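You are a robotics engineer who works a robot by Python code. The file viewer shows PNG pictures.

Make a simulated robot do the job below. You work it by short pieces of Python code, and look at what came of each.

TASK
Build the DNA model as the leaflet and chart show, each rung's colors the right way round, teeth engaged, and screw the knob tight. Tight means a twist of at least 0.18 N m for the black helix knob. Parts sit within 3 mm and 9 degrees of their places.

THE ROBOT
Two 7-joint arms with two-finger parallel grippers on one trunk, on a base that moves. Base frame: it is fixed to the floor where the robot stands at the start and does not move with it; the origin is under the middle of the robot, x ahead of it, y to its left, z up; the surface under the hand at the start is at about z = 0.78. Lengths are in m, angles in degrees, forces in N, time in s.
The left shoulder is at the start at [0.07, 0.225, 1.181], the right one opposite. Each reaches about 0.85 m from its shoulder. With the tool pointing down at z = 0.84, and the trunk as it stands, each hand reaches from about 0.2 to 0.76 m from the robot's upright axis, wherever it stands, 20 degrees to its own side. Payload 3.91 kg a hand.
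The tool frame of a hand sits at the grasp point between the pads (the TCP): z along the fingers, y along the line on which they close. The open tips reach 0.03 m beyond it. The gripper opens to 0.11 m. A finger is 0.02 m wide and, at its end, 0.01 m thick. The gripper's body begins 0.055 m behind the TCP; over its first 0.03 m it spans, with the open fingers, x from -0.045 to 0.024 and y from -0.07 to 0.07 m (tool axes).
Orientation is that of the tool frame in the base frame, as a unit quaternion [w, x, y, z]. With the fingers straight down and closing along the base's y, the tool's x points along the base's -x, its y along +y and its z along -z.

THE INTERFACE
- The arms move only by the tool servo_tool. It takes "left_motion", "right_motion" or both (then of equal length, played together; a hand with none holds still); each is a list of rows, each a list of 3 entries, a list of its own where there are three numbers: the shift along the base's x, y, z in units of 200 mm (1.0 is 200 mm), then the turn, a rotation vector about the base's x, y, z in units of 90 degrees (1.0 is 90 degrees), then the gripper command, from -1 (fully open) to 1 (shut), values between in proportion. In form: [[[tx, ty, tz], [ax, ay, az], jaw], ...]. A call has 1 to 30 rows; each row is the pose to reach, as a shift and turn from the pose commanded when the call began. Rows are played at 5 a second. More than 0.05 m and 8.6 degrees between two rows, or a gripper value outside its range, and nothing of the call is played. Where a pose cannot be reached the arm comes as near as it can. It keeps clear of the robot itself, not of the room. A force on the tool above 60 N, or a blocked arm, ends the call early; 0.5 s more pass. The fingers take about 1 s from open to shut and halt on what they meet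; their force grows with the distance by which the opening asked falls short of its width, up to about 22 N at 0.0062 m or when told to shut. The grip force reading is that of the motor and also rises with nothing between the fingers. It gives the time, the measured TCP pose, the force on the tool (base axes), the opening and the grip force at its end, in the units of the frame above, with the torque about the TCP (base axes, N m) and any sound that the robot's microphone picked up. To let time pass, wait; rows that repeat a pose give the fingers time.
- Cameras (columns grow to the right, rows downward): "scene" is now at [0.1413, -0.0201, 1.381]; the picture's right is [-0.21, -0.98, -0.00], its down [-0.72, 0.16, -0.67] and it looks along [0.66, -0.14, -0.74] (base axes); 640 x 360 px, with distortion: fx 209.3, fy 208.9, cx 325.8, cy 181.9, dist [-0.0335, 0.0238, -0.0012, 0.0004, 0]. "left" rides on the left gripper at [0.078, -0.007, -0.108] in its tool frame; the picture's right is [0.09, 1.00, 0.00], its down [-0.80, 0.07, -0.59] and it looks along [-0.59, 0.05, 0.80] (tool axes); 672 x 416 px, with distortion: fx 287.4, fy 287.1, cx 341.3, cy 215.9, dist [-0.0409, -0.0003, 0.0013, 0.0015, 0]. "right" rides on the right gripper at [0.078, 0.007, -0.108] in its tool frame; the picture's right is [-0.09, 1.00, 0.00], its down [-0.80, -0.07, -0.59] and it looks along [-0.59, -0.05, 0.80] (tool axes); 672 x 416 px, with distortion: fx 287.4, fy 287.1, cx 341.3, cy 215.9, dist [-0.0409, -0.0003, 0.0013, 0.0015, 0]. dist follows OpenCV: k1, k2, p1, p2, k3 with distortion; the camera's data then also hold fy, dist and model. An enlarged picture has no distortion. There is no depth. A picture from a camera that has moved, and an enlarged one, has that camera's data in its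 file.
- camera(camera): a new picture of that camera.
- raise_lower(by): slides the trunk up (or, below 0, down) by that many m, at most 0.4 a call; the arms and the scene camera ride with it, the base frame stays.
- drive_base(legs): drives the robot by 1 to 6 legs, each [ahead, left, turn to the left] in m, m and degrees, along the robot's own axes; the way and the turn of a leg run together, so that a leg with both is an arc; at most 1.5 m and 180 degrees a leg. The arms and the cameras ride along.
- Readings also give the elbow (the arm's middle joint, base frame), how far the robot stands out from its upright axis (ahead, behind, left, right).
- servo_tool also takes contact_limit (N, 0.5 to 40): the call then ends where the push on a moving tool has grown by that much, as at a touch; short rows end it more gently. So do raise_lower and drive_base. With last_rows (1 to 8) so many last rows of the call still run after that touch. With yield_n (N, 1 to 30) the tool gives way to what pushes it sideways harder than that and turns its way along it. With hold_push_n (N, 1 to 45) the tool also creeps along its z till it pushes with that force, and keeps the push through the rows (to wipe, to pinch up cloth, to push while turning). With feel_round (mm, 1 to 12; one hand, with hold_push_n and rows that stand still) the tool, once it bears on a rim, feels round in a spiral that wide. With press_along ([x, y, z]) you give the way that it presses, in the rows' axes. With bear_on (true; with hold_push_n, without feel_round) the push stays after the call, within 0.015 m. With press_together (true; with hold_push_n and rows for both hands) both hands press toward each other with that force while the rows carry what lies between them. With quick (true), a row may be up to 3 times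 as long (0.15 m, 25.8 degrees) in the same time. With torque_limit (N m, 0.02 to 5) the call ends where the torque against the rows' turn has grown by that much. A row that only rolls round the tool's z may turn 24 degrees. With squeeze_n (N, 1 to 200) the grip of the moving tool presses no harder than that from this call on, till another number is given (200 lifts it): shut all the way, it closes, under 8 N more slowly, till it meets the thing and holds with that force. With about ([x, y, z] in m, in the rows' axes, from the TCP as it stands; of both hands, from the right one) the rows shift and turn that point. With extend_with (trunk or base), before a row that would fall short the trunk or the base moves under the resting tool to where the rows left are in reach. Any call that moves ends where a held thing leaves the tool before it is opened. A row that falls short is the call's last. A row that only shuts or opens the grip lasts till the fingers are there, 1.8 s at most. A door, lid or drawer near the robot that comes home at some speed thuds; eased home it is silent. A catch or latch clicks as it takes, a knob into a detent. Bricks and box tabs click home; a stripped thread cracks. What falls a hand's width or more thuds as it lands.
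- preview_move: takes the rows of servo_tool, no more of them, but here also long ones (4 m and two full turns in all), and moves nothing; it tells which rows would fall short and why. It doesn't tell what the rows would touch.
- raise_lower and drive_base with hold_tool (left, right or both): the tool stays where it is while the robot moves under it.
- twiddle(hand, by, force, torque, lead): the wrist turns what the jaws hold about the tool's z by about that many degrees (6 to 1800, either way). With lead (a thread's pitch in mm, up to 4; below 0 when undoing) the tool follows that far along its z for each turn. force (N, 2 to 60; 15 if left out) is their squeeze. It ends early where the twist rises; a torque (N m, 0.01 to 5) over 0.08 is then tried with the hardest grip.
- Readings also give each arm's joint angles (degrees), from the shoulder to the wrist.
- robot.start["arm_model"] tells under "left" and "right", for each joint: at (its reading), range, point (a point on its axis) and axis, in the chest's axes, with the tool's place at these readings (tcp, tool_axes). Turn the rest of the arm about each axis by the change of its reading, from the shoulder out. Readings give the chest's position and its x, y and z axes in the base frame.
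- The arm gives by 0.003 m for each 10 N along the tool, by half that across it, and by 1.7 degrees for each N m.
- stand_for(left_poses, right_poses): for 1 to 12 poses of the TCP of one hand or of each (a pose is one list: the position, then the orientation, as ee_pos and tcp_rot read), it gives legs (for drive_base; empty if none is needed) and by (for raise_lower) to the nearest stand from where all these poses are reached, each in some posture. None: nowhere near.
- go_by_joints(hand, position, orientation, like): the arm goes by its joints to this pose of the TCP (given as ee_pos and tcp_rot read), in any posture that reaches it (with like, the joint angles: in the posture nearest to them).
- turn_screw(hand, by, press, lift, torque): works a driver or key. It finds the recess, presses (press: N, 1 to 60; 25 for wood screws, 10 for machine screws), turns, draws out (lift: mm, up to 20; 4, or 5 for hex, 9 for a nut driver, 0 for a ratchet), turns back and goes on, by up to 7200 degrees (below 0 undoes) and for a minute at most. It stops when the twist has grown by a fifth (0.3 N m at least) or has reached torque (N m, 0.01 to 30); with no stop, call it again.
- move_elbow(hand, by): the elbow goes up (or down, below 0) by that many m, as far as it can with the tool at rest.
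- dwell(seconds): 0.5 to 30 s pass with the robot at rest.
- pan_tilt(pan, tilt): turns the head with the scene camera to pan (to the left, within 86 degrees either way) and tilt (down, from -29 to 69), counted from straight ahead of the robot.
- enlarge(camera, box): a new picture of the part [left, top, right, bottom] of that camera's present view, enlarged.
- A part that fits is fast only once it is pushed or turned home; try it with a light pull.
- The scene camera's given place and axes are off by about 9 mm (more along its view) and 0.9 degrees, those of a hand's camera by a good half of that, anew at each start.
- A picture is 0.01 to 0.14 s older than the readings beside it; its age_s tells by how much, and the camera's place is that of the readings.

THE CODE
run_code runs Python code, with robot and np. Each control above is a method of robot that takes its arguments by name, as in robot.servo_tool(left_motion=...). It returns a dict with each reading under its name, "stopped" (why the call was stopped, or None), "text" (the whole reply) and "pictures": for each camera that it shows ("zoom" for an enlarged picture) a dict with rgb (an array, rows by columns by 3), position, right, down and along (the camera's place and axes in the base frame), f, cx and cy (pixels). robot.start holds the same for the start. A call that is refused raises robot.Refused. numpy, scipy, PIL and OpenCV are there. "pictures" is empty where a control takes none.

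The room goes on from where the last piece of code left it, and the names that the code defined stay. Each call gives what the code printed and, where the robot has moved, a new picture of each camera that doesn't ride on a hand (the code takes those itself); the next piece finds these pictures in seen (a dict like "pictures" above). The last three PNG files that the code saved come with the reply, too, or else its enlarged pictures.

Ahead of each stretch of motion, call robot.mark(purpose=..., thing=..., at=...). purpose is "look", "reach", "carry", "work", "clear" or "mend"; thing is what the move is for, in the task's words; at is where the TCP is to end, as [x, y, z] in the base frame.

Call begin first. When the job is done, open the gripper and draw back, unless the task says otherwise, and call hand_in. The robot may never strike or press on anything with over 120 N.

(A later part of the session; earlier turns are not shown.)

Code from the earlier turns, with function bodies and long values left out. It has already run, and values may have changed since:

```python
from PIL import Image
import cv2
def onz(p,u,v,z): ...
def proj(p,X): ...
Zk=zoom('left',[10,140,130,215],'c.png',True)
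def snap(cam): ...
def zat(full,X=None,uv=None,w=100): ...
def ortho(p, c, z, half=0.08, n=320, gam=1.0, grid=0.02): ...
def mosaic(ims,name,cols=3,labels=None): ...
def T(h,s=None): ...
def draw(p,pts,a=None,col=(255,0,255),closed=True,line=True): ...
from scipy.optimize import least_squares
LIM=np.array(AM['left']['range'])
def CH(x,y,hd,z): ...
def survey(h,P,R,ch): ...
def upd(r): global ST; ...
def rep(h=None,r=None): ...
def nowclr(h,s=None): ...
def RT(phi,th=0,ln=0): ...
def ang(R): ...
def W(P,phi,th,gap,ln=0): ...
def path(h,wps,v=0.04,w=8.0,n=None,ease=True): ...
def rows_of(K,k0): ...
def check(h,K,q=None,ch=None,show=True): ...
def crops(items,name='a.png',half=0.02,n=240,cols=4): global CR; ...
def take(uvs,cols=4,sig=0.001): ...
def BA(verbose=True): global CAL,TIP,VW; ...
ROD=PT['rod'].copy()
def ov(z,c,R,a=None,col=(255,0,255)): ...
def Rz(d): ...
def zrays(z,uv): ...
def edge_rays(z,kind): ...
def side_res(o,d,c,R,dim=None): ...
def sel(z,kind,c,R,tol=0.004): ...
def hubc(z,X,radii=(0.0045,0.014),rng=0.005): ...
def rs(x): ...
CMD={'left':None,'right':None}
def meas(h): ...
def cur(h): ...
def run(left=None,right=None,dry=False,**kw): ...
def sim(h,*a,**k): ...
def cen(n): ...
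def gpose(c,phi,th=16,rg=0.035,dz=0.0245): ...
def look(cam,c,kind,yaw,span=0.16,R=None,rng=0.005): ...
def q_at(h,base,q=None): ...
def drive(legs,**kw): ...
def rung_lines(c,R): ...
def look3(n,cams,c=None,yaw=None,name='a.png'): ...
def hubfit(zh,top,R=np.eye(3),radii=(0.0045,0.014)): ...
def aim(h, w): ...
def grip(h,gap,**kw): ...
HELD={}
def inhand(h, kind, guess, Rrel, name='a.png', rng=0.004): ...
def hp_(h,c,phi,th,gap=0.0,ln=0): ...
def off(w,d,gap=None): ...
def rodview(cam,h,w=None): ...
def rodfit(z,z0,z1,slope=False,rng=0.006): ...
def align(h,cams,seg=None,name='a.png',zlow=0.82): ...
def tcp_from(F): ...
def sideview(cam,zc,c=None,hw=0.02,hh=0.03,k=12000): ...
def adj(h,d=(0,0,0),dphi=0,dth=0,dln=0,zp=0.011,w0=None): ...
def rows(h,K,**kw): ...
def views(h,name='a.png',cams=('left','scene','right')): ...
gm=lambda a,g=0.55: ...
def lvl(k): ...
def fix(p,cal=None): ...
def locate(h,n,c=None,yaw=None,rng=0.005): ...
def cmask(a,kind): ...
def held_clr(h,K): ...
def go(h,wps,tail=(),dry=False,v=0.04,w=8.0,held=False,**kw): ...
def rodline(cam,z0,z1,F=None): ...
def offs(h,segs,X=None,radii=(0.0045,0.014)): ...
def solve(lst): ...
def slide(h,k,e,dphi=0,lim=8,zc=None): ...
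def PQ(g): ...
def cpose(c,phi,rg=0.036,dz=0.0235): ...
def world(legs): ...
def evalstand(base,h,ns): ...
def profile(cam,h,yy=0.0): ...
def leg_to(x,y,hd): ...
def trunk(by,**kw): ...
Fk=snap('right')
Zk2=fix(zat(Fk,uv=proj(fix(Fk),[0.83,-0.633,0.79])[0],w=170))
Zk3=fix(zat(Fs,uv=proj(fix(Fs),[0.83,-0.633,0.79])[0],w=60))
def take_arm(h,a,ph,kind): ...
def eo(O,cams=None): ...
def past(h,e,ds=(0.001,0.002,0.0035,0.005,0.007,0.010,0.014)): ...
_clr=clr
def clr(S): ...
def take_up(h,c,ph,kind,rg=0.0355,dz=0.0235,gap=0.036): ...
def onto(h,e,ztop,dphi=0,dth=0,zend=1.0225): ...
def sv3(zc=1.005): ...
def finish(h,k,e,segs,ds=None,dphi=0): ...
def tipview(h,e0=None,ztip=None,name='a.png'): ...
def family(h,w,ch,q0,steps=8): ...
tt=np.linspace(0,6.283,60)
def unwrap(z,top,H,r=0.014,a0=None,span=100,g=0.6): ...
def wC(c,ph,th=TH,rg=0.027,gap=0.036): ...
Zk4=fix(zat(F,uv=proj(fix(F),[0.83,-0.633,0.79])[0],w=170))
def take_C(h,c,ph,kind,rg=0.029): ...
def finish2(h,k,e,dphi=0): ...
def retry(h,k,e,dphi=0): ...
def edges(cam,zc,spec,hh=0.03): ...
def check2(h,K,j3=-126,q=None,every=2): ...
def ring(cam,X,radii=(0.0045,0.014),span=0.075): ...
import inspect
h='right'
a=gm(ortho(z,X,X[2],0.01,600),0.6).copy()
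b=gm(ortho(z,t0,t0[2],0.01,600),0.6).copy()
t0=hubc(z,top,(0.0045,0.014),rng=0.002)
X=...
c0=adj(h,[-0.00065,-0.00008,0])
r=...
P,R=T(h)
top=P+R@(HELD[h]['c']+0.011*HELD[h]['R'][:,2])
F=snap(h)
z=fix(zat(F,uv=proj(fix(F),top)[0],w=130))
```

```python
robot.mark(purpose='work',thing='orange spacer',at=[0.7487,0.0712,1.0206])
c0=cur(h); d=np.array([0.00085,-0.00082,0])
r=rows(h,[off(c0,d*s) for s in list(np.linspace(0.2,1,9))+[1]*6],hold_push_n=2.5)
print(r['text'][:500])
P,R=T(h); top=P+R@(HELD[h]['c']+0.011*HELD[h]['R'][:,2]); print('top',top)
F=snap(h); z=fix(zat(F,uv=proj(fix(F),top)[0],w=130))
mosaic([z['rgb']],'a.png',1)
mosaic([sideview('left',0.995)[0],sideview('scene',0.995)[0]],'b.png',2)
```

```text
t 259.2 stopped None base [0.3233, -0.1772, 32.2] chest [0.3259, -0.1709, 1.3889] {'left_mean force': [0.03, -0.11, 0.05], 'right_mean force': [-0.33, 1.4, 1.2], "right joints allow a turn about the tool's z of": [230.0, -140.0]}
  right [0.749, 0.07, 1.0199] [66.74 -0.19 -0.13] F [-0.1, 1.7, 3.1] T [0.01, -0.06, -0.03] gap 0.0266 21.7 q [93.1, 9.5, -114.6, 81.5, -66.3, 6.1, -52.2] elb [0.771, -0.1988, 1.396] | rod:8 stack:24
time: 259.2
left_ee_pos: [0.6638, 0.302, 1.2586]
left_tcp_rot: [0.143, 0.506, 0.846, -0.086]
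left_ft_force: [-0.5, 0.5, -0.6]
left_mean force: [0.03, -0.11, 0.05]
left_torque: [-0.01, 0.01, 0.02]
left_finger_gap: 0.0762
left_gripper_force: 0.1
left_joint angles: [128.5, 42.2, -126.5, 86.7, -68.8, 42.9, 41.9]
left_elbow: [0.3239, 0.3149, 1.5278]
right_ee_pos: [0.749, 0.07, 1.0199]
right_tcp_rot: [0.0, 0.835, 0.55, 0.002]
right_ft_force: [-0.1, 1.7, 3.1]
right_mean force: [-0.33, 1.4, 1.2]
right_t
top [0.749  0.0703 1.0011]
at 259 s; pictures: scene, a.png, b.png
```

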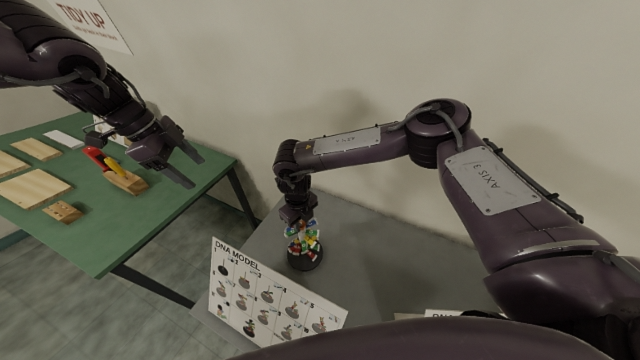

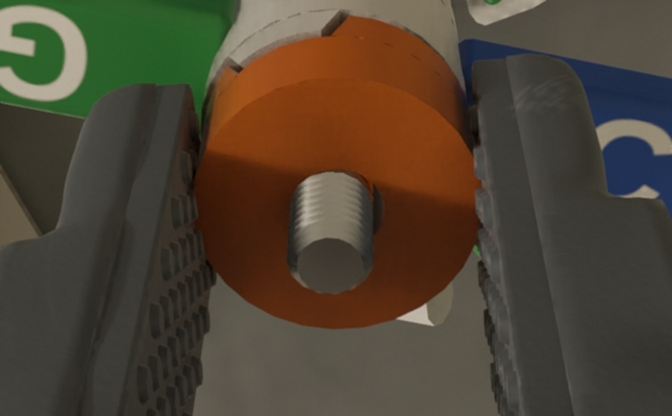

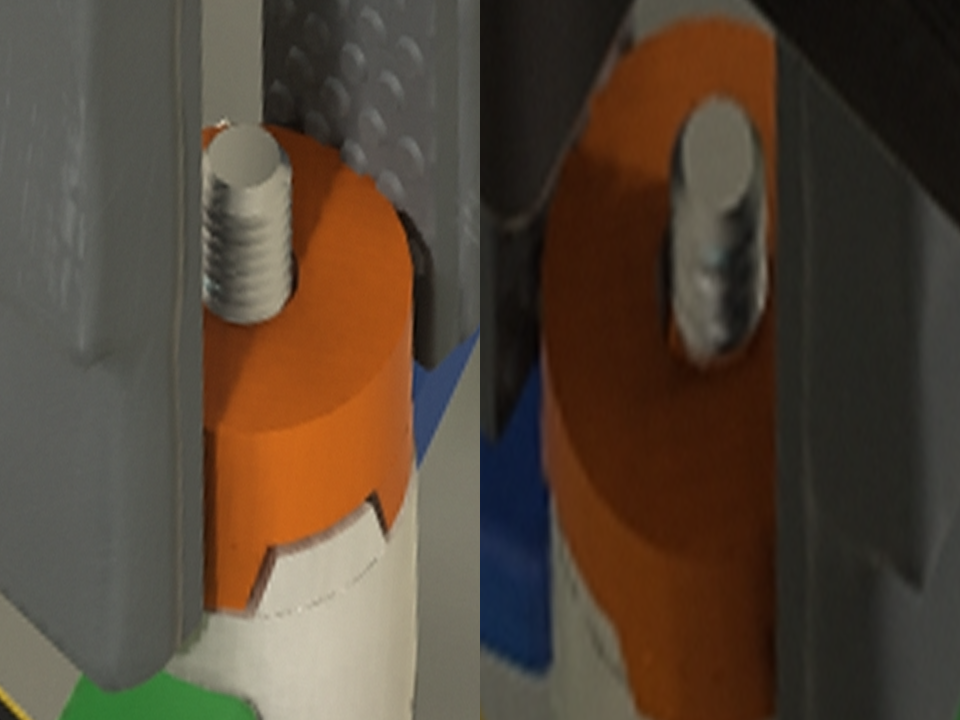

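```python
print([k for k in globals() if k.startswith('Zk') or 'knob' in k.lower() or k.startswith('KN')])
ims=[]
for z in (Zk2,Zk3):
    print({k:(np.round(v,3) if k not in('cam','full','model') else '') for k,v in z.items() if k not in ('rgb',)},z['cam'])
    ims.append(gm(z['rgb'],0.5))
mosaic(ims,'a.png',2)
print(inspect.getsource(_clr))
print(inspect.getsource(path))
print(LIM)
```

```text
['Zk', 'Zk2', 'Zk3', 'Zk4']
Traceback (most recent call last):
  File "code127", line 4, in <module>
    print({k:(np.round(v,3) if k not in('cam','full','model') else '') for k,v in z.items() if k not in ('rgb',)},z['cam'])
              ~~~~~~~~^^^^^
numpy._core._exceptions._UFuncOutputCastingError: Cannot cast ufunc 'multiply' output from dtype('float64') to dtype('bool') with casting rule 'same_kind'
at 259 s; pictures: none, as the robot has not moved
```

```python
ims=[]
for z in (Zk,Zk2,Zk3,Zk4):
    print(z['cam'],np.round(z['position'],3),z['f'],z.get('fixed'))
    ims.append(gm(z['rgb'],0.5))
mosaic(ims,'a.png',2)
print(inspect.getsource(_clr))
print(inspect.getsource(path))
print(LIM)
F=snap('scene'); z=zat(F,uv=(235,318),w=100); Image.fromarray(z['rgb']).save('b.png')
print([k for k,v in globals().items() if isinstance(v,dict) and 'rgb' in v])
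```

```text
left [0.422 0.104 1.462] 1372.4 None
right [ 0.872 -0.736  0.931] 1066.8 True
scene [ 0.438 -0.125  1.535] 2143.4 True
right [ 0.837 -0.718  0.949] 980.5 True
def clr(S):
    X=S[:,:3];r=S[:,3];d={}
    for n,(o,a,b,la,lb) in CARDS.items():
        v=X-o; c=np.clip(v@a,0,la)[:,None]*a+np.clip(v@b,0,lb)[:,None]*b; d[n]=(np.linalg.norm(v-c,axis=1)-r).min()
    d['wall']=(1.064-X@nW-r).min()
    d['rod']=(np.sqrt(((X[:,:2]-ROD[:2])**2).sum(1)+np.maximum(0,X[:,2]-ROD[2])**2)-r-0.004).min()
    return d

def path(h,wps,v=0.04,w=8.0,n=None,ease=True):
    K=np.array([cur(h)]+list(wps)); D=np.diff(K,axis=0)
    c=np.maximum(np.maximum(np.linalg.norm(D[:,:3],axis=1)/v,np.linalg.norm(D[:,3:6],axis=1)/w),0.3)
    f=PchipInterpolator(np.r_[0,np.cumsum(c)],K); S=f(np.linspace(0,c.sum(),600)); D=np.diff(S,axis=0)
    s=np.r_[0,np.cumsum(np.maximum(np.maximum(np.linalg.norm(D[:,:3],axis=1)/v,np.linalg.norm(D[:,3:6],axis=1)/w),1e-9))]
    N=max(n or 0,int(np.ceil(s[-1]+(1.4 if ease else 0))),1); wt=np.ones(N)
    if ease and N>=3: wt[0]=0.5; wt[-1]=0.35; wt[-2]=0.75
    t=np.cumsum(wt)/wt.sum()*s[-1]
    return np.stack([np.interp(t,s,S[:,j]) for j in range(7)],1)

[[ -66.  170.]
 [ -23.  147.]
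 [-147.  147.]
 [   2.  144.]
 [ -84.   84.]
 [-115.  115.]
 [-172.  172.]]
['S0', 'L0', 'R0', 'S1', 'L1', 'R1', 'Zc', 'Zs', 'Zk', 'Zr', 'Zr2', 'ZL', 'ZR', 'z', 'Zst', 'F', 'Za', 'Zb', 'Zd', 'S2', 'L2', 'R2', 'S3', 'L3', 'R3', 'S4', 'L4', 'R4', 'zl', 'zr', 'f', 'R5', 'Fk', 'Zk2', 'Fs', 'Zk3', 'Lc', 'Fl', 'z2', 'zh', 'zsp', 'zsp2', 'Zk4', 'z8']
at 259 s; pictures: a.png, b.png
```

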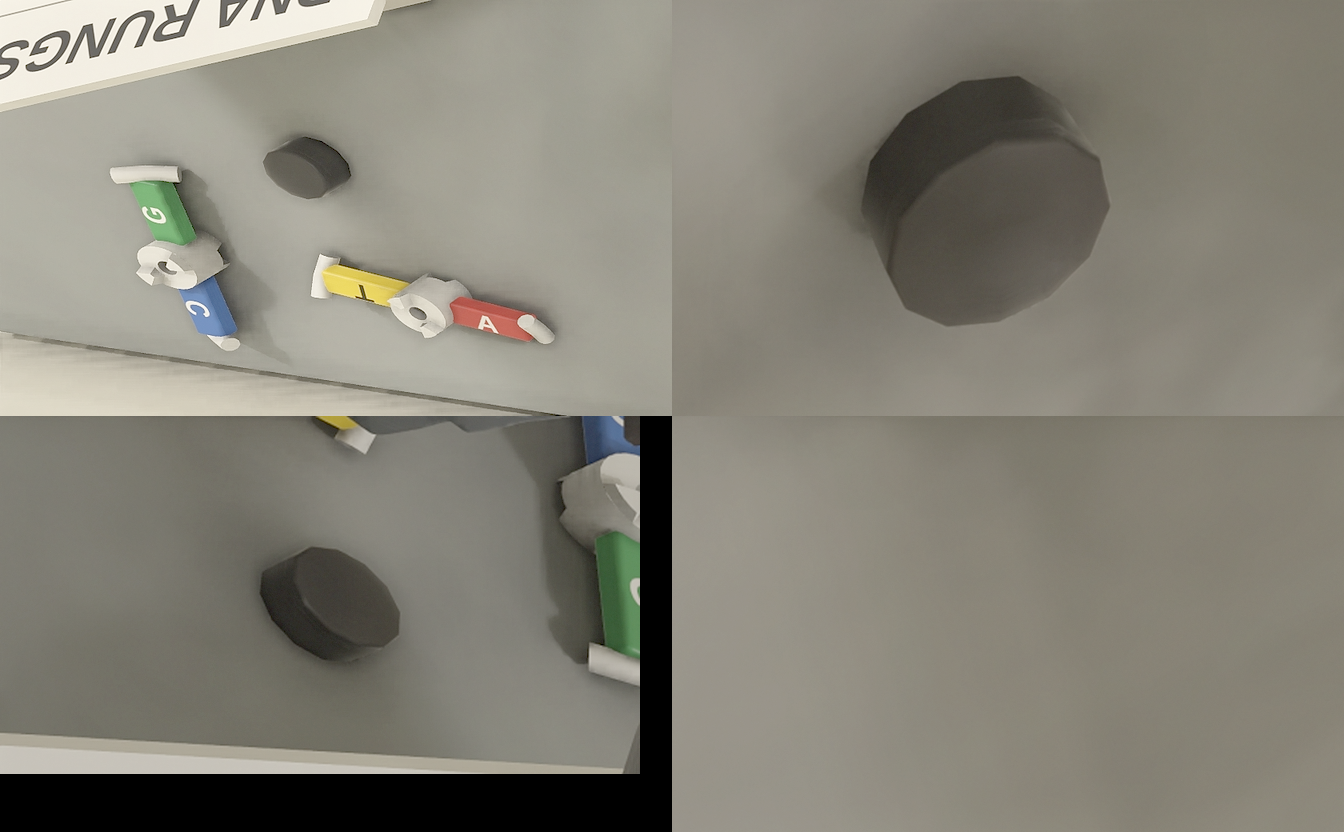

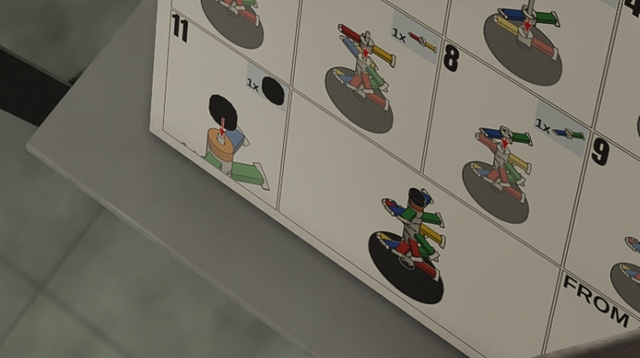

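```python
K0=np.array([0.83,-0.633,0.785]); print('Zk4',proj(Zk4,K0),'Zk2',proj(Zk2,K0),'Zk3',proj(Zk3,K0), 'Zk4 centre',onz(Zk4,336,208,0.785))
z=Zk2
bot=np.array([[862,207],[869,162],[906,113],[961,80],[1018,76]])-[672,0]
topv=np.array([[1100,158],[1109,205],[1091,249],[1051,292],[1000,321],[947,326],[904,303],[886,263]])-[672,0]
def res(x):
    cx,cy,r,H,a=x; an=np.radians(a+30*np.arange(12)); V=np.c_[cx+r*np.cos(an),cy+r*np.sin(an),0*an]
    out=[]
    for pts,zz in ((bot,0.778),(topv,0.778+H)):
        uv=proj(z,V+[0,0,zz]); d=pts[:,None]-uv[None]; i=np.linalg.norm(d,axis=2).argmin(1); out.append(d[np.arange(len(pts)),i].ravel())
    return np.concatenate(out)
c=onz(z,325,225,0.792)
best=min((least_squares(res,[c[0],c[1],0.017,0.014,a],x_scale=[1e-3]*4+[3]) for a in (0,10,20)),key=lambda s:s.cost); print(best.x,np.round(best.fun,1))
def knobov(z,cx,cy,r,H,a,z0=0.778,g=0.5):
    im=gm(z['rgb'],g).copy(); an=np.radians(a+30*np.arange(13))
    for zz in (z0,z0+H): draw(z,np.c_[cx+r*np.cos(an),cy+r*np.sin(an),0*an+zz],im)
    return im
mosaic([knobov(Zk2,*best.x),knobov(Zk3,*best.x),gm(Fk['rgb'],0.7),snap('left')['rgb']],'a.png',2)
```

```text
Zk4 [[ 326.2229 -341.1695]] Zk2 [[315.9601 196.4711]] Zk3 [[309.2942 184.5988]] Zk4 centre [ 0.8873 -0.6191  0.785 ]
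[ 0.8315 -0.6329  0.0148  0.0163 30.0999] [-0.1 -1.  -2.4  2.1 -1.2  0.3 -0.3 -0.7  0.7  0.8  0.8  1.4 -1.7  4.3 -0.3 -1.8  1.9 -1.4  3.9  1.8  2.5  2.4 -1.3 -2.8 -2.1 -5.7]
at 259 s; pictures: a.png
```

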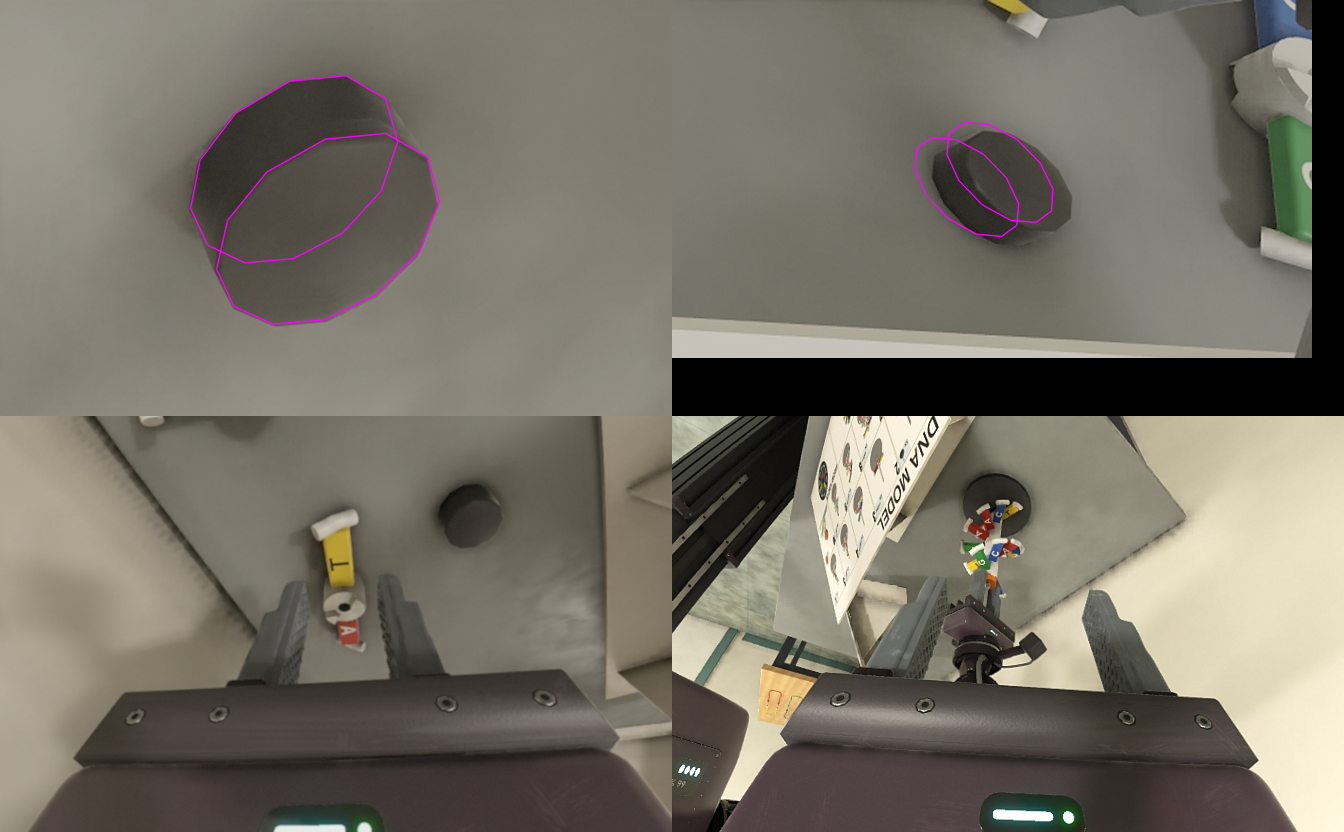

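```python
KN=np.array([0.8315,-0.6329,0.778]); CMD[h]=None; c0=cur(h); print(c0)
for phi in (15,45,75):
    print('--- phi',phi)
    g=0.05
    wps=[off(c0,[0,0,0.035],g),W([0.80,-0.06,1.06],65,0,g),W([0.85,-0.25,0.95],(65+phi)/2,0,g),W([0.865,-0.50,0.875],phi,0,g),W([KN[0],KN[1],0.845],phi,0,g),W([KN[0],KN[1],0.812],phi,0,g)]
    go(h,wps,dry=True)
    check2(h,path(h,wps),every=4)
```

```text
[ 0.749   0.07    1.0199 66.7442 -0.1914 -0.1261  0.    ]
--- phi 15
right 23 rows; ikerr 0.0001 chart:43 cribs:61 wall:40 rod:23 stack:44 qend [  57.   74. -144.   59.   -4.   23.  -62.] elb [ 0.7094 -0.5323  1.326 ]
every row is in reach
   [ 0.749  0.07   1.039 66.744] [  95.   10. -114.   82.  -68.    8.  -52.] 0.0 rod:23 stack:44
   [ 0.8   -0.06   1.06  64.991] [ 101.   35. -117.  102.  -68.    5.  -58.] 0.0 
   [ 0.84  -0.19   0.988 48.915] [  96.   55. -125.  103.  -60.   -3.  -61.] 0.0 
   [ 0.857 -0.329  0.922 29.869] [  85.   73. -125.   97.  -50.   -6.  -65.] 0.0 wall:76
   [ 0.865 -0.479  0.88  15.336] [  75.   83. -126.   84.  -39.    3.  -70.] 0.0 wall:43
   [ 0.834 -0.627  0.852 15.   ] [  55.   85. -124.   68.  -22.   18.  -78.] 0.0 chart:56 cribs:69 wall:58
min chart:47 cribs:61 wall:40 rod:23 stack:44
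--- phi 45
right 23 rows; ikerr 0.0001 chart:43 cribs:51 wall:63 rod:23 stack:44 qend [  58.   74. -146.   59.   -3.   23.  -91.] elb [ 0.7109 -0.5308  1.3261]
every row is in reach
   [ 0.749  0.07   1.039 66.744] [  95.   10. -114.   82.  -68.    8.  -52.] 0.0 rod:23 stack:44
   [ 0.8   -0.06   1.06  64.993] [ 101.   35. -117.  102.  -68.    5.  -58.] 0.0 
   [ 0.84  -0.19   0.988 58.411] [  96.   55. -126.  103.  -59.   -3.  -70.] 0.0 
   [ 0.857 -0.329  0.922 50.947] [  86.   73. -126.   97.  -50.   -6.  -86.] 0.0 
   [ 0.865 -0.479  0.88  45.134] [  75.   83. -126.   84.  -39.    3. -100.] 0.0 wall:66
   [ 0.834 -0.627  0.852 45.   ] [  55.   85. -124.   68.  -22.   18. -108.] 0.0 chart:56 cribs:61
min chart:47 cribs:51 wall:63 rod:23 stack:44
--- phi 75
right 23 rows; ikerr 0.0002 chart:43 cribs:39 rod:23 stack:44 qend [  58.   74. -146.   59.   -3.   23. -121.] elb [ 0.7109 -0.5308  1.3261]
every row is in reach
   [ 0.749  0.07   1.039 66.744] [  95.   10. -114.   82.  -68.    8.  -52.] 0.0 rod:23 stack:44
   [ 0.8  -0.06  1.06 65.  ] [ 101.   35. -117.  101.  -68.    5.  -58.] 0.0 
   [ 0.84  -0.19   0.988 68.153] [  96.   55. -125.  103.  -59.   -3.  -80.] 0.0 
   [ 0.857 -0.329  0.922 72.026] [  85.   73. -125.   97.  -50.   -6. -107.] 0.0 
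   [ 0.865 -0.479  0.88  74.933] [  75.   83. -126.   84.  -39.    3. -130.] 0.0 
   [ 0.834 -0.627  0.852 75.   ] [  55.   85. -124.   68.  -22.   18. -138.] 0.0 chart:56 cribs:48
min chart:47 cribs:39 rod:23 stack:44
at 259 s; pictures: scene
```

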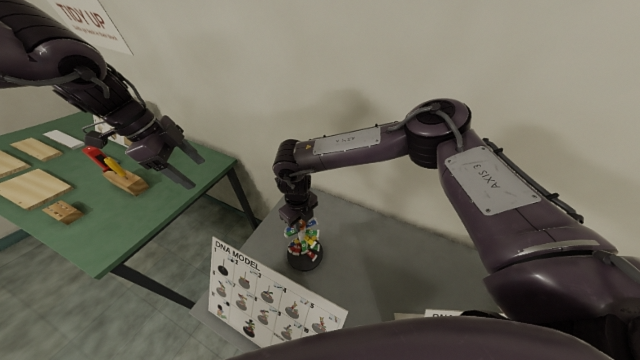

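```python
g=0.05; phi=45
robot.mark(purpose='clear',thing='orange spacer',at=[0.749,0.07,1.055])
grip(h,g)
robot.mark(purpose='reach',thing='black helix knob',at=[0.8315,-0.6329,0.812])
c0=cur(h)
wps=[off(c0,[0,0,0.035],g),W([0.80,-0.06,1.06],65,0,g),W([0.85,-0.25,0.95],55,0,g),W([0.865,-0.50,0.875],phi,0,g),W([KN[0]+0.003,KN[1]+0.012,0.85],phi,0,g),W([KN[0],KN[1],0.835],phi,0,g)]
r=go(h,wps)
Fk=snap(h); Zk5=fix(zat(Fk,uv=proj(fix(Fk),KN+[0,0,0.008])[0],w=150))
mosaic([Fk['rgb'],gm(Zk5['rgb'],0.5),knobov(Zk5,*best.x)],'a.png',2)
mosaic([sideview('left',0.995)[0],sideview('scene',0.995)[0]],'b.png',2)
```

```text
t 260.8 stopped None base [0.3233, -0.1772, 32.2] chest [0.3257, -0.1718, 1.3885] {'left_mean force': [-0.02, 0.1, -0.07], 'right_mean force': [-0.37, 0.33, 0.19], "right joints allow a turn about the tool's z of": [230.0, -140.0]}
  right [0.7494, 0.0696, 1.0203] [66.74 -0.03 -0.16] F [0.3, -0.6, 0.8] T [-0.03, 0.0, 0.02] gap 0.0495 0.0 q [93.2, 9.4, -114.6, 81.3, -66.5, 6.3, -52.3] elb [0.7684, -0.1985, 1.4004] | rod:18 stack:25
right 22 rows; ikerr 0.0001 chart:54 cribs:55 wall:63 rod:30 stack:45 qend [  67.   80. -147.   64.  -11.   21.  -98.] elb [ 0.7    -0.5477  1.3487]
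every row is in reach
t 265.8 stopped None base [0.3233, -0.1772, 32.2] chest [0.3251, -0.1752, 1.3898] {"right joints allow a turn about the tool's z of": [280.0, -70.0]}
  right [0.831, -0.635, 0.8338] [45.03 -0.15  0.06] F [-0.3, 1.1, -0.6] T [-0.02, -0.04, 0.04] gap 0.0495 0.0 q [48.9, 82.5, -122.7, 64.7, -17.3, 19.3, -104.9] elb [0.6889, -0.5621, 1.3437] | chart:52 cribs:53
  meas-cmd [-0.5  -2.1  -1.2   0.03 -0.15  0.06]
at 266 s; pictures: scene, a.png, b.png
```

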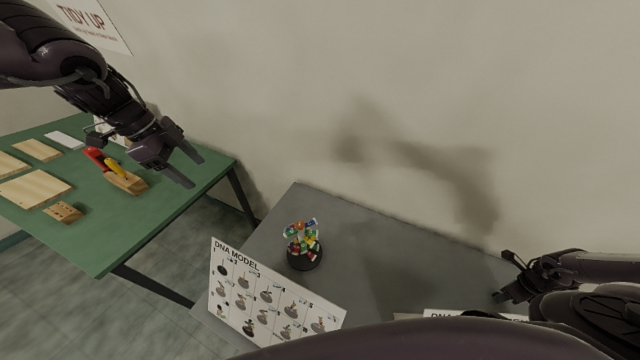

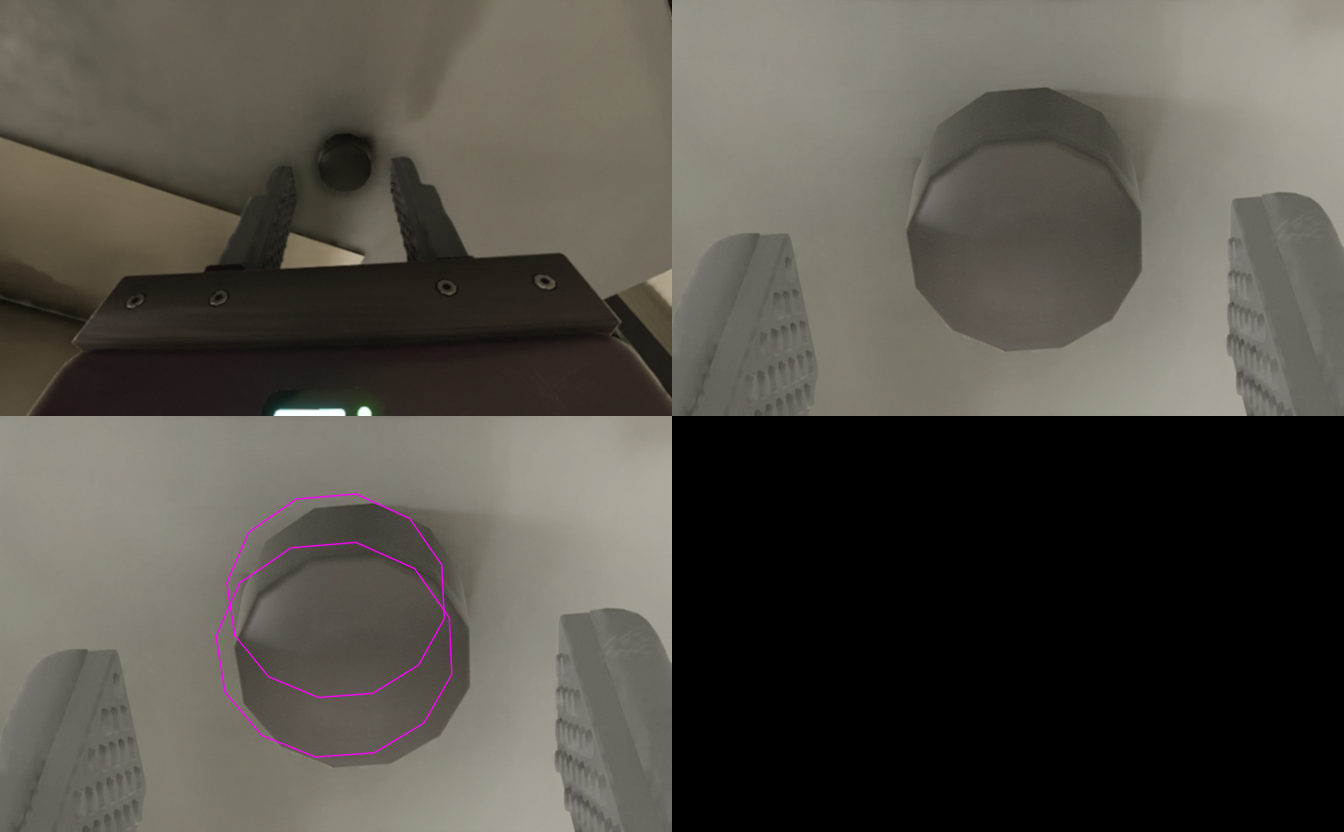

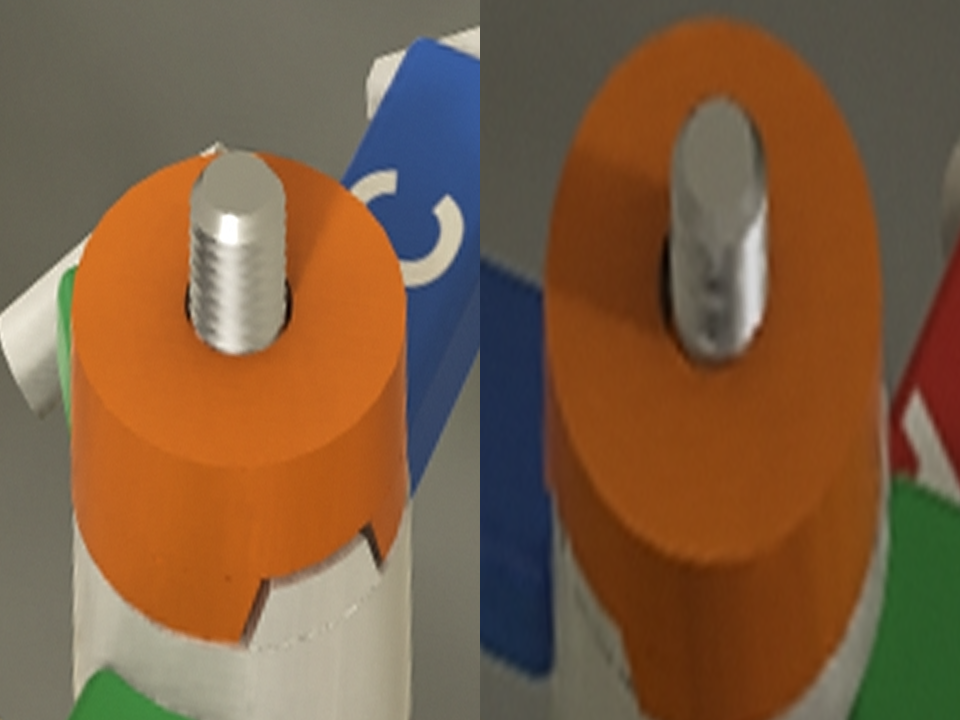

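```python
def kres(x,z,bot,topv):
    cx,cy,r,H,a,z0=x; an=np.radians(a+30*np.arange(12)); V=np.c_[cx+r*np.cos(an),cy+r*np.sin(an),0*an]; out=[]
    for pts,zz in ((bot,z0),(topv,z0+H)):
        uv=proj(z,V+[0,0,zz]); d=pts[:,None]-uv[None]; i=np.linalg.norm(d,axis=2).argmin(1); out.append(d[np.arange(len(pts)),i].ravel())
    return np.concatenate(out)
bot=np.array([[937,127],[987,92],[1046,87.5],[1101,112]])-[672,0]
topv=np.array([[1141,215],[1141.5,272],[1112,320.5],[1062,347.5],[1006,351],[952,330.5],[915,287],[907,232]])-[672,0]
s1=least_squares(lambda x:kres([*x,0.778],Zk5,bot,topv),best.x+[0.001,-0.002,0,0,0],x_scale=[1e-3]*4+[3]); print(s1.x,s1.fun.round(1))
s2=least_squares(lambda x:kres([x[0],x[1],0.015,0.016,x[2],x[3]],Zk5,bot,topv),[*s1.x[:2],30,0.778],x_scale=[1e-3,1e-3,3,1e-3]); print(s2.x,s2.fun.round(1))
P,R=T(h); print('tool',R.T@(np.array([*s1.x[:2],0.778])-P),R.T@(np.array([*s2.x[:2],s2.x[3]])-P))
```

```text
[ 0.832  -0.6356  0.0149  0.017  29.7688] [-2.   1.5  0.1 -0.8 -0.5 -0.5  1.3 -0.8  0.8  0.3 -0.3  1.1 -1.1  1.3 -1.2 -0.8  1.4 -1.3  1.1  0.   0.2 -0.1  0.3  0. ]
[ 0.832  -0.6356 29.7288  0.7787] [-0.9  0.1  0.6 -1.9 -0.9 -1.6  0.2 -2.2 -0.2  1.5 -1.2  1.8 -1.8  1.6 -1.5 -0.7  1.6 -1.1  1.8  0.4  1.1  0.6  1.2  1.3]
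tool [0.0001 0.0012 0.0558] [0.0001 0.0012 0.0551]
at 266 s; pictures: none, as the robot has not moved
```

```python
KN=np.array([0.832,-0.6356,0.778])
r=go(h,[aim(h,W([KN[0],KN[1],0.812],44.8,0,0.042))],v=0.015)
def kfit(z,x0,r=0.01495,H=0.0165,use=None):
    # silhouette fit: x = cx,cy,a,z0
    g=cv2.GaussianBlur(gm(z['rgb'],0.5).astype(np.float32),(0,0),1.5); gx=cv2.Sobel(g,cv2.CV_32F,1,0); gy=cv2.Sobel(g,cv2.CV_32F,0,1)
    def sc(x):
        an=np.radians(x[2]+30*np.arange(12)); V=np.c_[x[0]+r*np.cos(an),x[1]+r*np.sin(an),0*an+x[3]]
        uv=proj(z,np.r_[V,V+[0,0,H]]).astype(np.float32); hl=cv2.convexHull(uv)[:,0]; e=np.roll(hl,-1,0)-hl; L=np.linalg.norm(e,axis=1); n=np.c_[e[:,1],-e[:,0]]/L[:,None]
        s=np.linspace(0.1,0.9,10); p=(hl[:,None]+s[None,:,None]*e[:,None]).astype(np.float32)
        v=np.linalg.norm(cv2.remap(gx,p[...,0],p[...,1],1)*n[:,None,None,0]+cv2.remap(gy,p[...,0],p[...,1],1)*n[:,None,None,1],axis=2)
        return (np.sqrt(v).mean(1)*L).sum()/L.sum()
    x=np.array(x0,float)
    for st,n_ in ((0.00025,12),(0.00006,5)):
        C=[x+[i*st,j*st,0,0] for i in range(-n_,n_+1) for j in range(-n_,n_+1)]; x=max(C,key=sc)
        x=max([x+[0,0,a,0] for a in np.arange(-4,4.1,0.5)],key=sc)
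    return x,knobov(z,x[0],x[1],r,H,x[2],x[3])
Fk=snap(h); z=fix(zat(Fk,uv=proj(fix(Fk),KN+[0,0,0.008])[0],w=150)); x,im=kfit(z,[*KN[:2],30,0.778]); P,R=T(h); print(x,'tool',R.T@(x[[0,1,3]]-P)*1e3)
mosaic([im],'a.png',1)
```

```text
right 3 rows; ikerr 0.0002 chart:49 cribs:52 qend [  45.   77. -123.   59.  -14.   21. -101.] elb [ 0.6949 -0.5489  1.3239]
every row is in reach
t 267.6 stopped None base [0.3233, -0.1772, 32.2] chest [0.3253, -0.1752, 1.3898] {"right joints allow a turn about the tool's z of": [290.0, -80.0]}
  right [0.8305, -0.6318, 0.8125] [45.03  0.17  0.19] F [0.4, -0.1, -0.2] T [0.04, 0.0, 0.02] gap 0.0417 0.1 q [44.9, 78.0, -122.9, 60.2, -13.4, 20.7, -101.3] elb [0.6925, -0.5497, 1.3262] | chart:48 cribs:51
  meas-cmd [-2.    1.7  -0.7   0.23  0.17  0.19]
[ 0.8311 -0.6346 29.5     0.778 ] tool [-1.4417  2.5341 34.496 ]
at 268 s; pictures: scene, a.png
```

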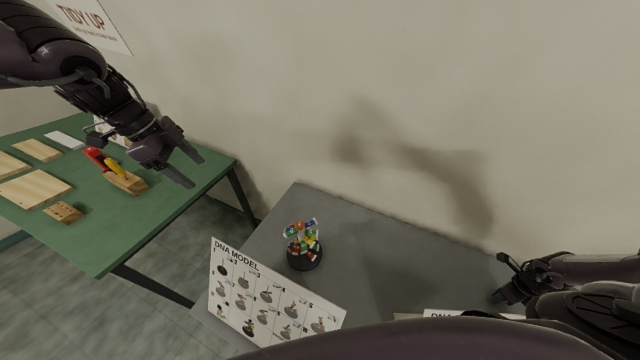

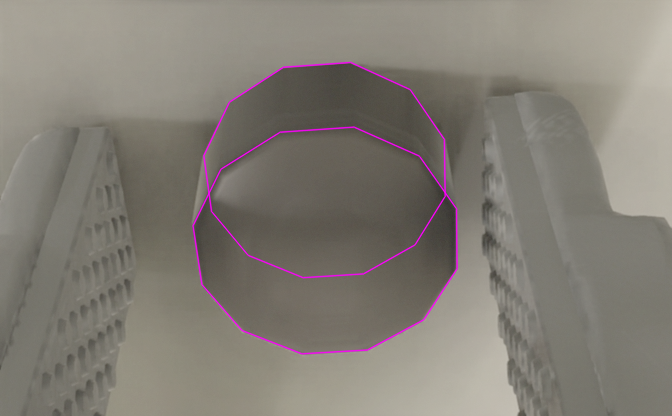

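```python
d=R@np.array([-0.0012,0.0018,0]); d[2]=0; c0=cur(h)
r=rows(h,[off(c0,d*0.7,0.038),off(c0,d,0.035)])
Fk=snap(h); z=fix(zat(Fk,uv=proj(fix(Fk),KN+[0,0,0.008])[0],w=150)); P,R=T(h)
x,im=kfit(z,[*P[:2],30,P[2]-0.0343]); print(x,'tool',R.T@(x[[0,1,3]]-P)*1e3)
mosaic([im],'a.png',1)
```

```text
t 268.4 stopped None base [0.3233, -0.1772, 32.2] chest [0.3253, -0.1753, 1.3898] {"right joints allow a turn about the tool's z of": [290.0, -80.0]}
  right [0.8323, -0.6343, 0.8124] [45.03  0.27  0.24] F [0.0, -0.5, -0.1] T [-0.02, 0.02, -0.03] gap 0.0347 0.0 q [44.5, 77.7, -122.9, 59.4, -13.2, 21.4, -101.2] elb [0.6938, -0.5492, 1.3223] | chart:49 cribs:52
[ 0.8324 -0.6344 29.      0.7781] tool [ 0.2132  0.2765 34.2985]
at 268 s; pictures: scene, a.png
```

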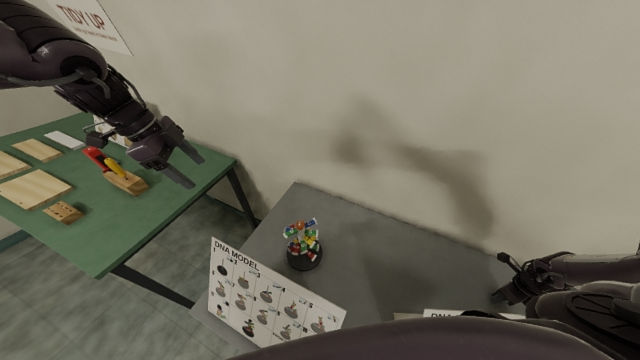

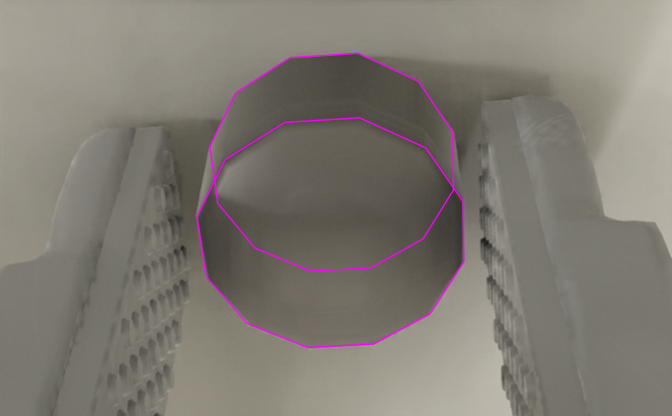

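```python
grip(h,0.0)
Fk=snap(h); z=fix(zat(Fk,uv=proj(fix(Fk),KN+[0,0,0.008])[0],w=150)); P,R=T(h)
x,im=kfit(z,[*P[:2],30,P[2]-0.0343]); KT=R.T@(x[[0,1,3]]-P); print(x,'tool',KT*1e3)
mosaic([im],'a.png',1)
c0=cur(h); zh=1.0126+0.003+0.0343
wps=[off(c0,[0,0,0.03]),W([0.868,-0.50,0.875],58,0,0),W([0.86,-0.25,0.96],100,0,0),W([0.80,-0.06,1.06],138,0,0),W([ROD[0]+0.005,ROD[1]-0.02,zh+0.012],157,0,0),W([ROD[0],ROD[1],zh],160,0,0)]
go(h,wps,dry=True); check2(h,path(h,wps),every=3)
```

```text
t 269.0 stopped None base [0.3233, -0.1772, 32.2] chest [0.3253, -0.1753, 1.3898] {'left_mean force': [-0.21, 0.09, 0.18], 'right_mean force': [0.25, 0.14, -0.09], "right joints allow a turn about the tool's z of": [290.0, -80.0]}
  right [0.8319, -0.634, 0.8123] [45.03 -0.28  0.38] F [0.0, 0.9, 1.0] T [0.01, 0.01, 0.03] gap 0.0292 22.1 q [44.3, 77.9, -122.8, 59.7, -12.5, 21.1, -101.0] elb [0.6977, -0.5521, 1.3264] | chart:47 cribs:51
[ 0.8315 -0.6338 28.5     0.778 ] tool [-0.345  -0.2184 34.3009]
right 22 rows; ikerr 0.0 chart:55 cribs:55 wall:72 rod:31 stack:56 qend [  89.   11. -104.   79.  -76.    2. -150.] elb [ 0.7725 -0.2056  1.3826]
every row is in reach
   [ 0.833 -0.636  0.833 44.8  ] [  49.   81. -123.   63.  -18.   20. -104.] 0.0 chart:55 cribs:55
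   [ 0.863 -0.538  0.868 53.847] [  62.   84. -117.   77.  -35.    8. -115.] 0.0 wall:72
   [ 0.867 -0.424  0.897 68.746] [  69.   81. -113.   89.  -46.   -3. -119.] 0.0 
   [ 0.863 -0.312  0.935 88.43 ] [  76.   72. -110.   97.  -57.   -8. -124.] 0.0 
   [  0.853  -0.206   0.985 108.592] [  82.   60. -107.  100.  -67.   -8. -128.] 0.0 
   [  0.82   -0.111   1.046 128.197] [  89.   46. -104.  102.  -76.   -4. -131.] 0.0 
   [  0.775  -0.003   1.061 148.063] [  90.   26. -102.   93.  -78.   -0. -140.] 0.0 rod:77 stack:73
   [  0.749   0.071   1.05  160.   ] [  89.   11. -104.   79.  -76.    2. -150.] 0.0 rod:28 stack:54
min chart:55 cribs:55 wall:72 rod:28 stack:54
at 269 s; pictures: scene, a.png
```

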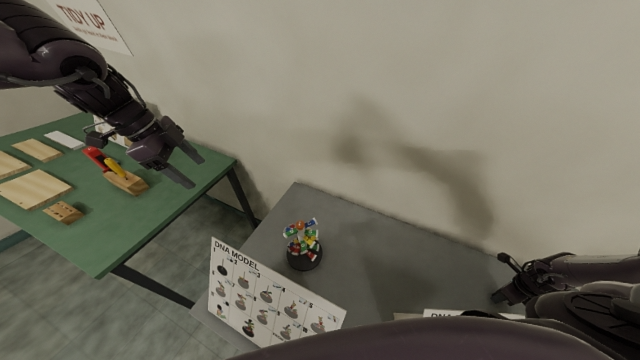

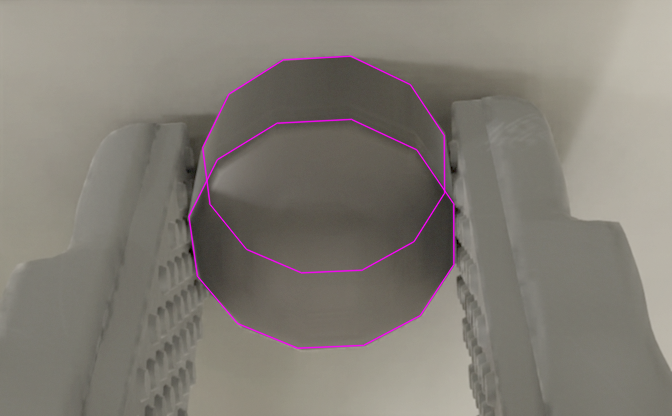

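```python
robot.mark(purpose='carry',thing='black helix knob',at=[0.7487,0.0712,1.046])
wps[-1][2]=1.051; wps[-2][2]=1.062
r=go(h,wps)
def kview():
    P,R=T(h); B=P+R@KT; F=snap(h); z=fix(zat(F,uv=proj(fix(F),B)[0],w=150)); a=meas(h)[3]-16.5
    x,im=kfit(z,[B[0],B[1],a,B[2]]); print('knob bottom',x.round(4),'tool',(R.T@(x[[0,1,3]]-P)*1e3).round(2),'rel',round(x[2]-a,1))
    return z,x,im
z,x,im=kview()
SP=np.array([*ROD[:2],1.0018]); t=hubc(z,SP,(0.014,),rng=0.005); print('spacer',t,'knob-spacer',(x[:2]-t[:2])*1e3); draw(z,t+np.c_[0.014*np.cos(tt),0.014*np.sin(tt),0*tt],im)
mosaic([im],'a.png',1)
mosaic([gm(sideview('left',1.012)[0],0.6),gm(sideview('scene',1.012)[0],0.6)],'b.png',2)
```

```text
right 22 rows; ikerr 0.0 chart:55 cribs:55 wall:72 rod:32 stack:57 qend [  90.   11. -104.   79.  -76.    2. -150.] elb [ 0.7726 -0.2057  1.3831]
every row is in reach
t 274.6 stopped None base [0.3233, -0.1772, 32.2] chest [0.3271, -0.1718, 1.3903] {"right joints allow a turn about the tool's z of": [320.0, -50.0]}
  right [0.7484, 0.0735, 1.048] [159.85  -0.07   0.25] F [0.3, 1.3, -0.4] T [-0.01, -0.02, -0.01] gap 0.0292 21.9 q [95.0, 9.7, -112.1, 82.0, -69.6, 7.8, -145.2] elb [0.7686, -0.1987, 1.4105] | rod:30 stack:55
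  meas-cmd [-0.29  2.25 -3.   -0.15 -0.07  0.25]
knob bottom [  0.7486   0.0731 143.8515   1.0137] tool [-0.34 -0.22 34.3 ] rel 0.5
spacer [0.7464 0.0737 1.0018] knob-spacer [ 2.1601 -0.6124]
at 275 s; pictures: scene, a.png, b.png
```

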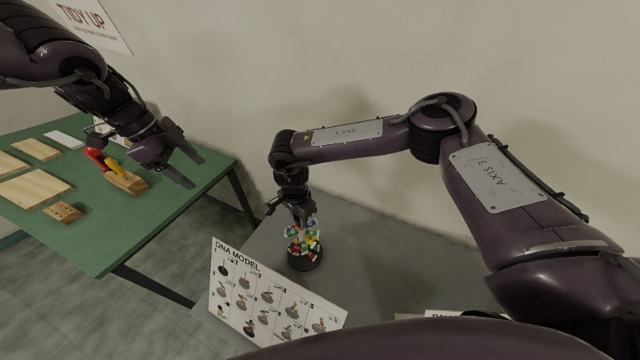

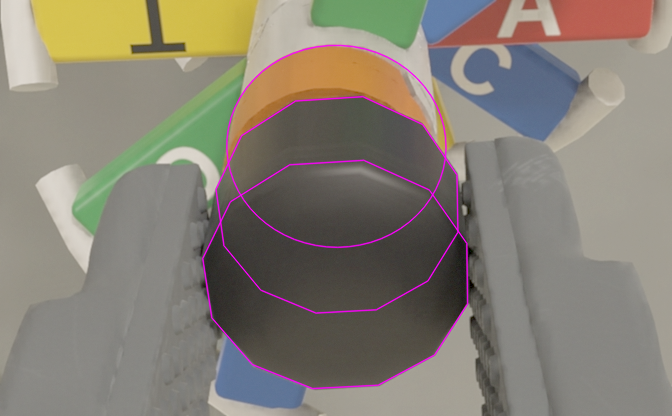

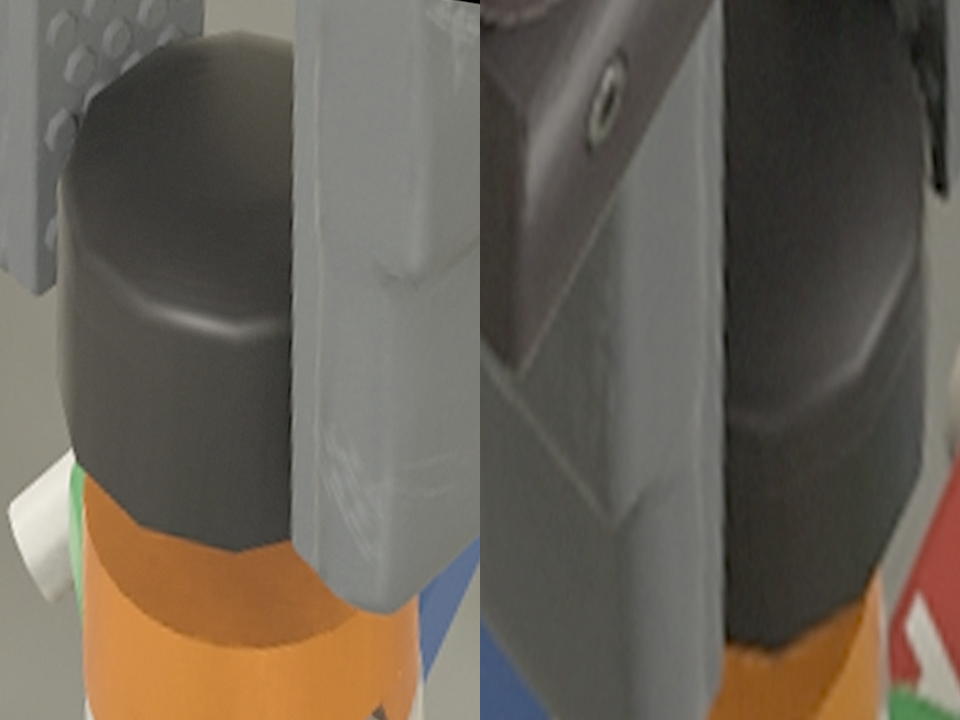

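```python
c0=off(cur(h),[0.0014,-0.0012,0])
r=rows(h,[off(c0,[0,0,-d]) for d in (0.0002,0.001,0.002,0.003,0.004,0.005,0.006,0.007)],contact_limit=3)
z,x,im=kview(); mosaic([im],'a.png',1)
mosaic([gm(sideview('left',1.012)[0],0.6),gm(sideview('scene',1.012)[0],0.6)],'b.png',2)
```

```text
t 276.7 stopped None base [0.3233, -0.1772, 32.2] chest [0.3271, -0.1718, 1.3903] {"right joints allow a turn about the tool's z of": [320.0, -50.0]}
  right [0.7492, 0.0725, 1.0428] [159.83  -0.07   0.25] F [0.7, -0.6, -0.8] T [0.01, -0.04, 0.03] gap 0.0292 21.7 q [94.5, 9.8, -112.5, 81.8, -69.1, 7.5, -145.5] elb [0.7654, -0.1989, 1.4052] | rod:26 stack:50
knob bottom [  0.7494   0.0721 143.8314   1.0085] tool [-0.34 -0.22 34.3 ] rel 0.5
at 277 s; pictures: scene, a.png, b.png
```

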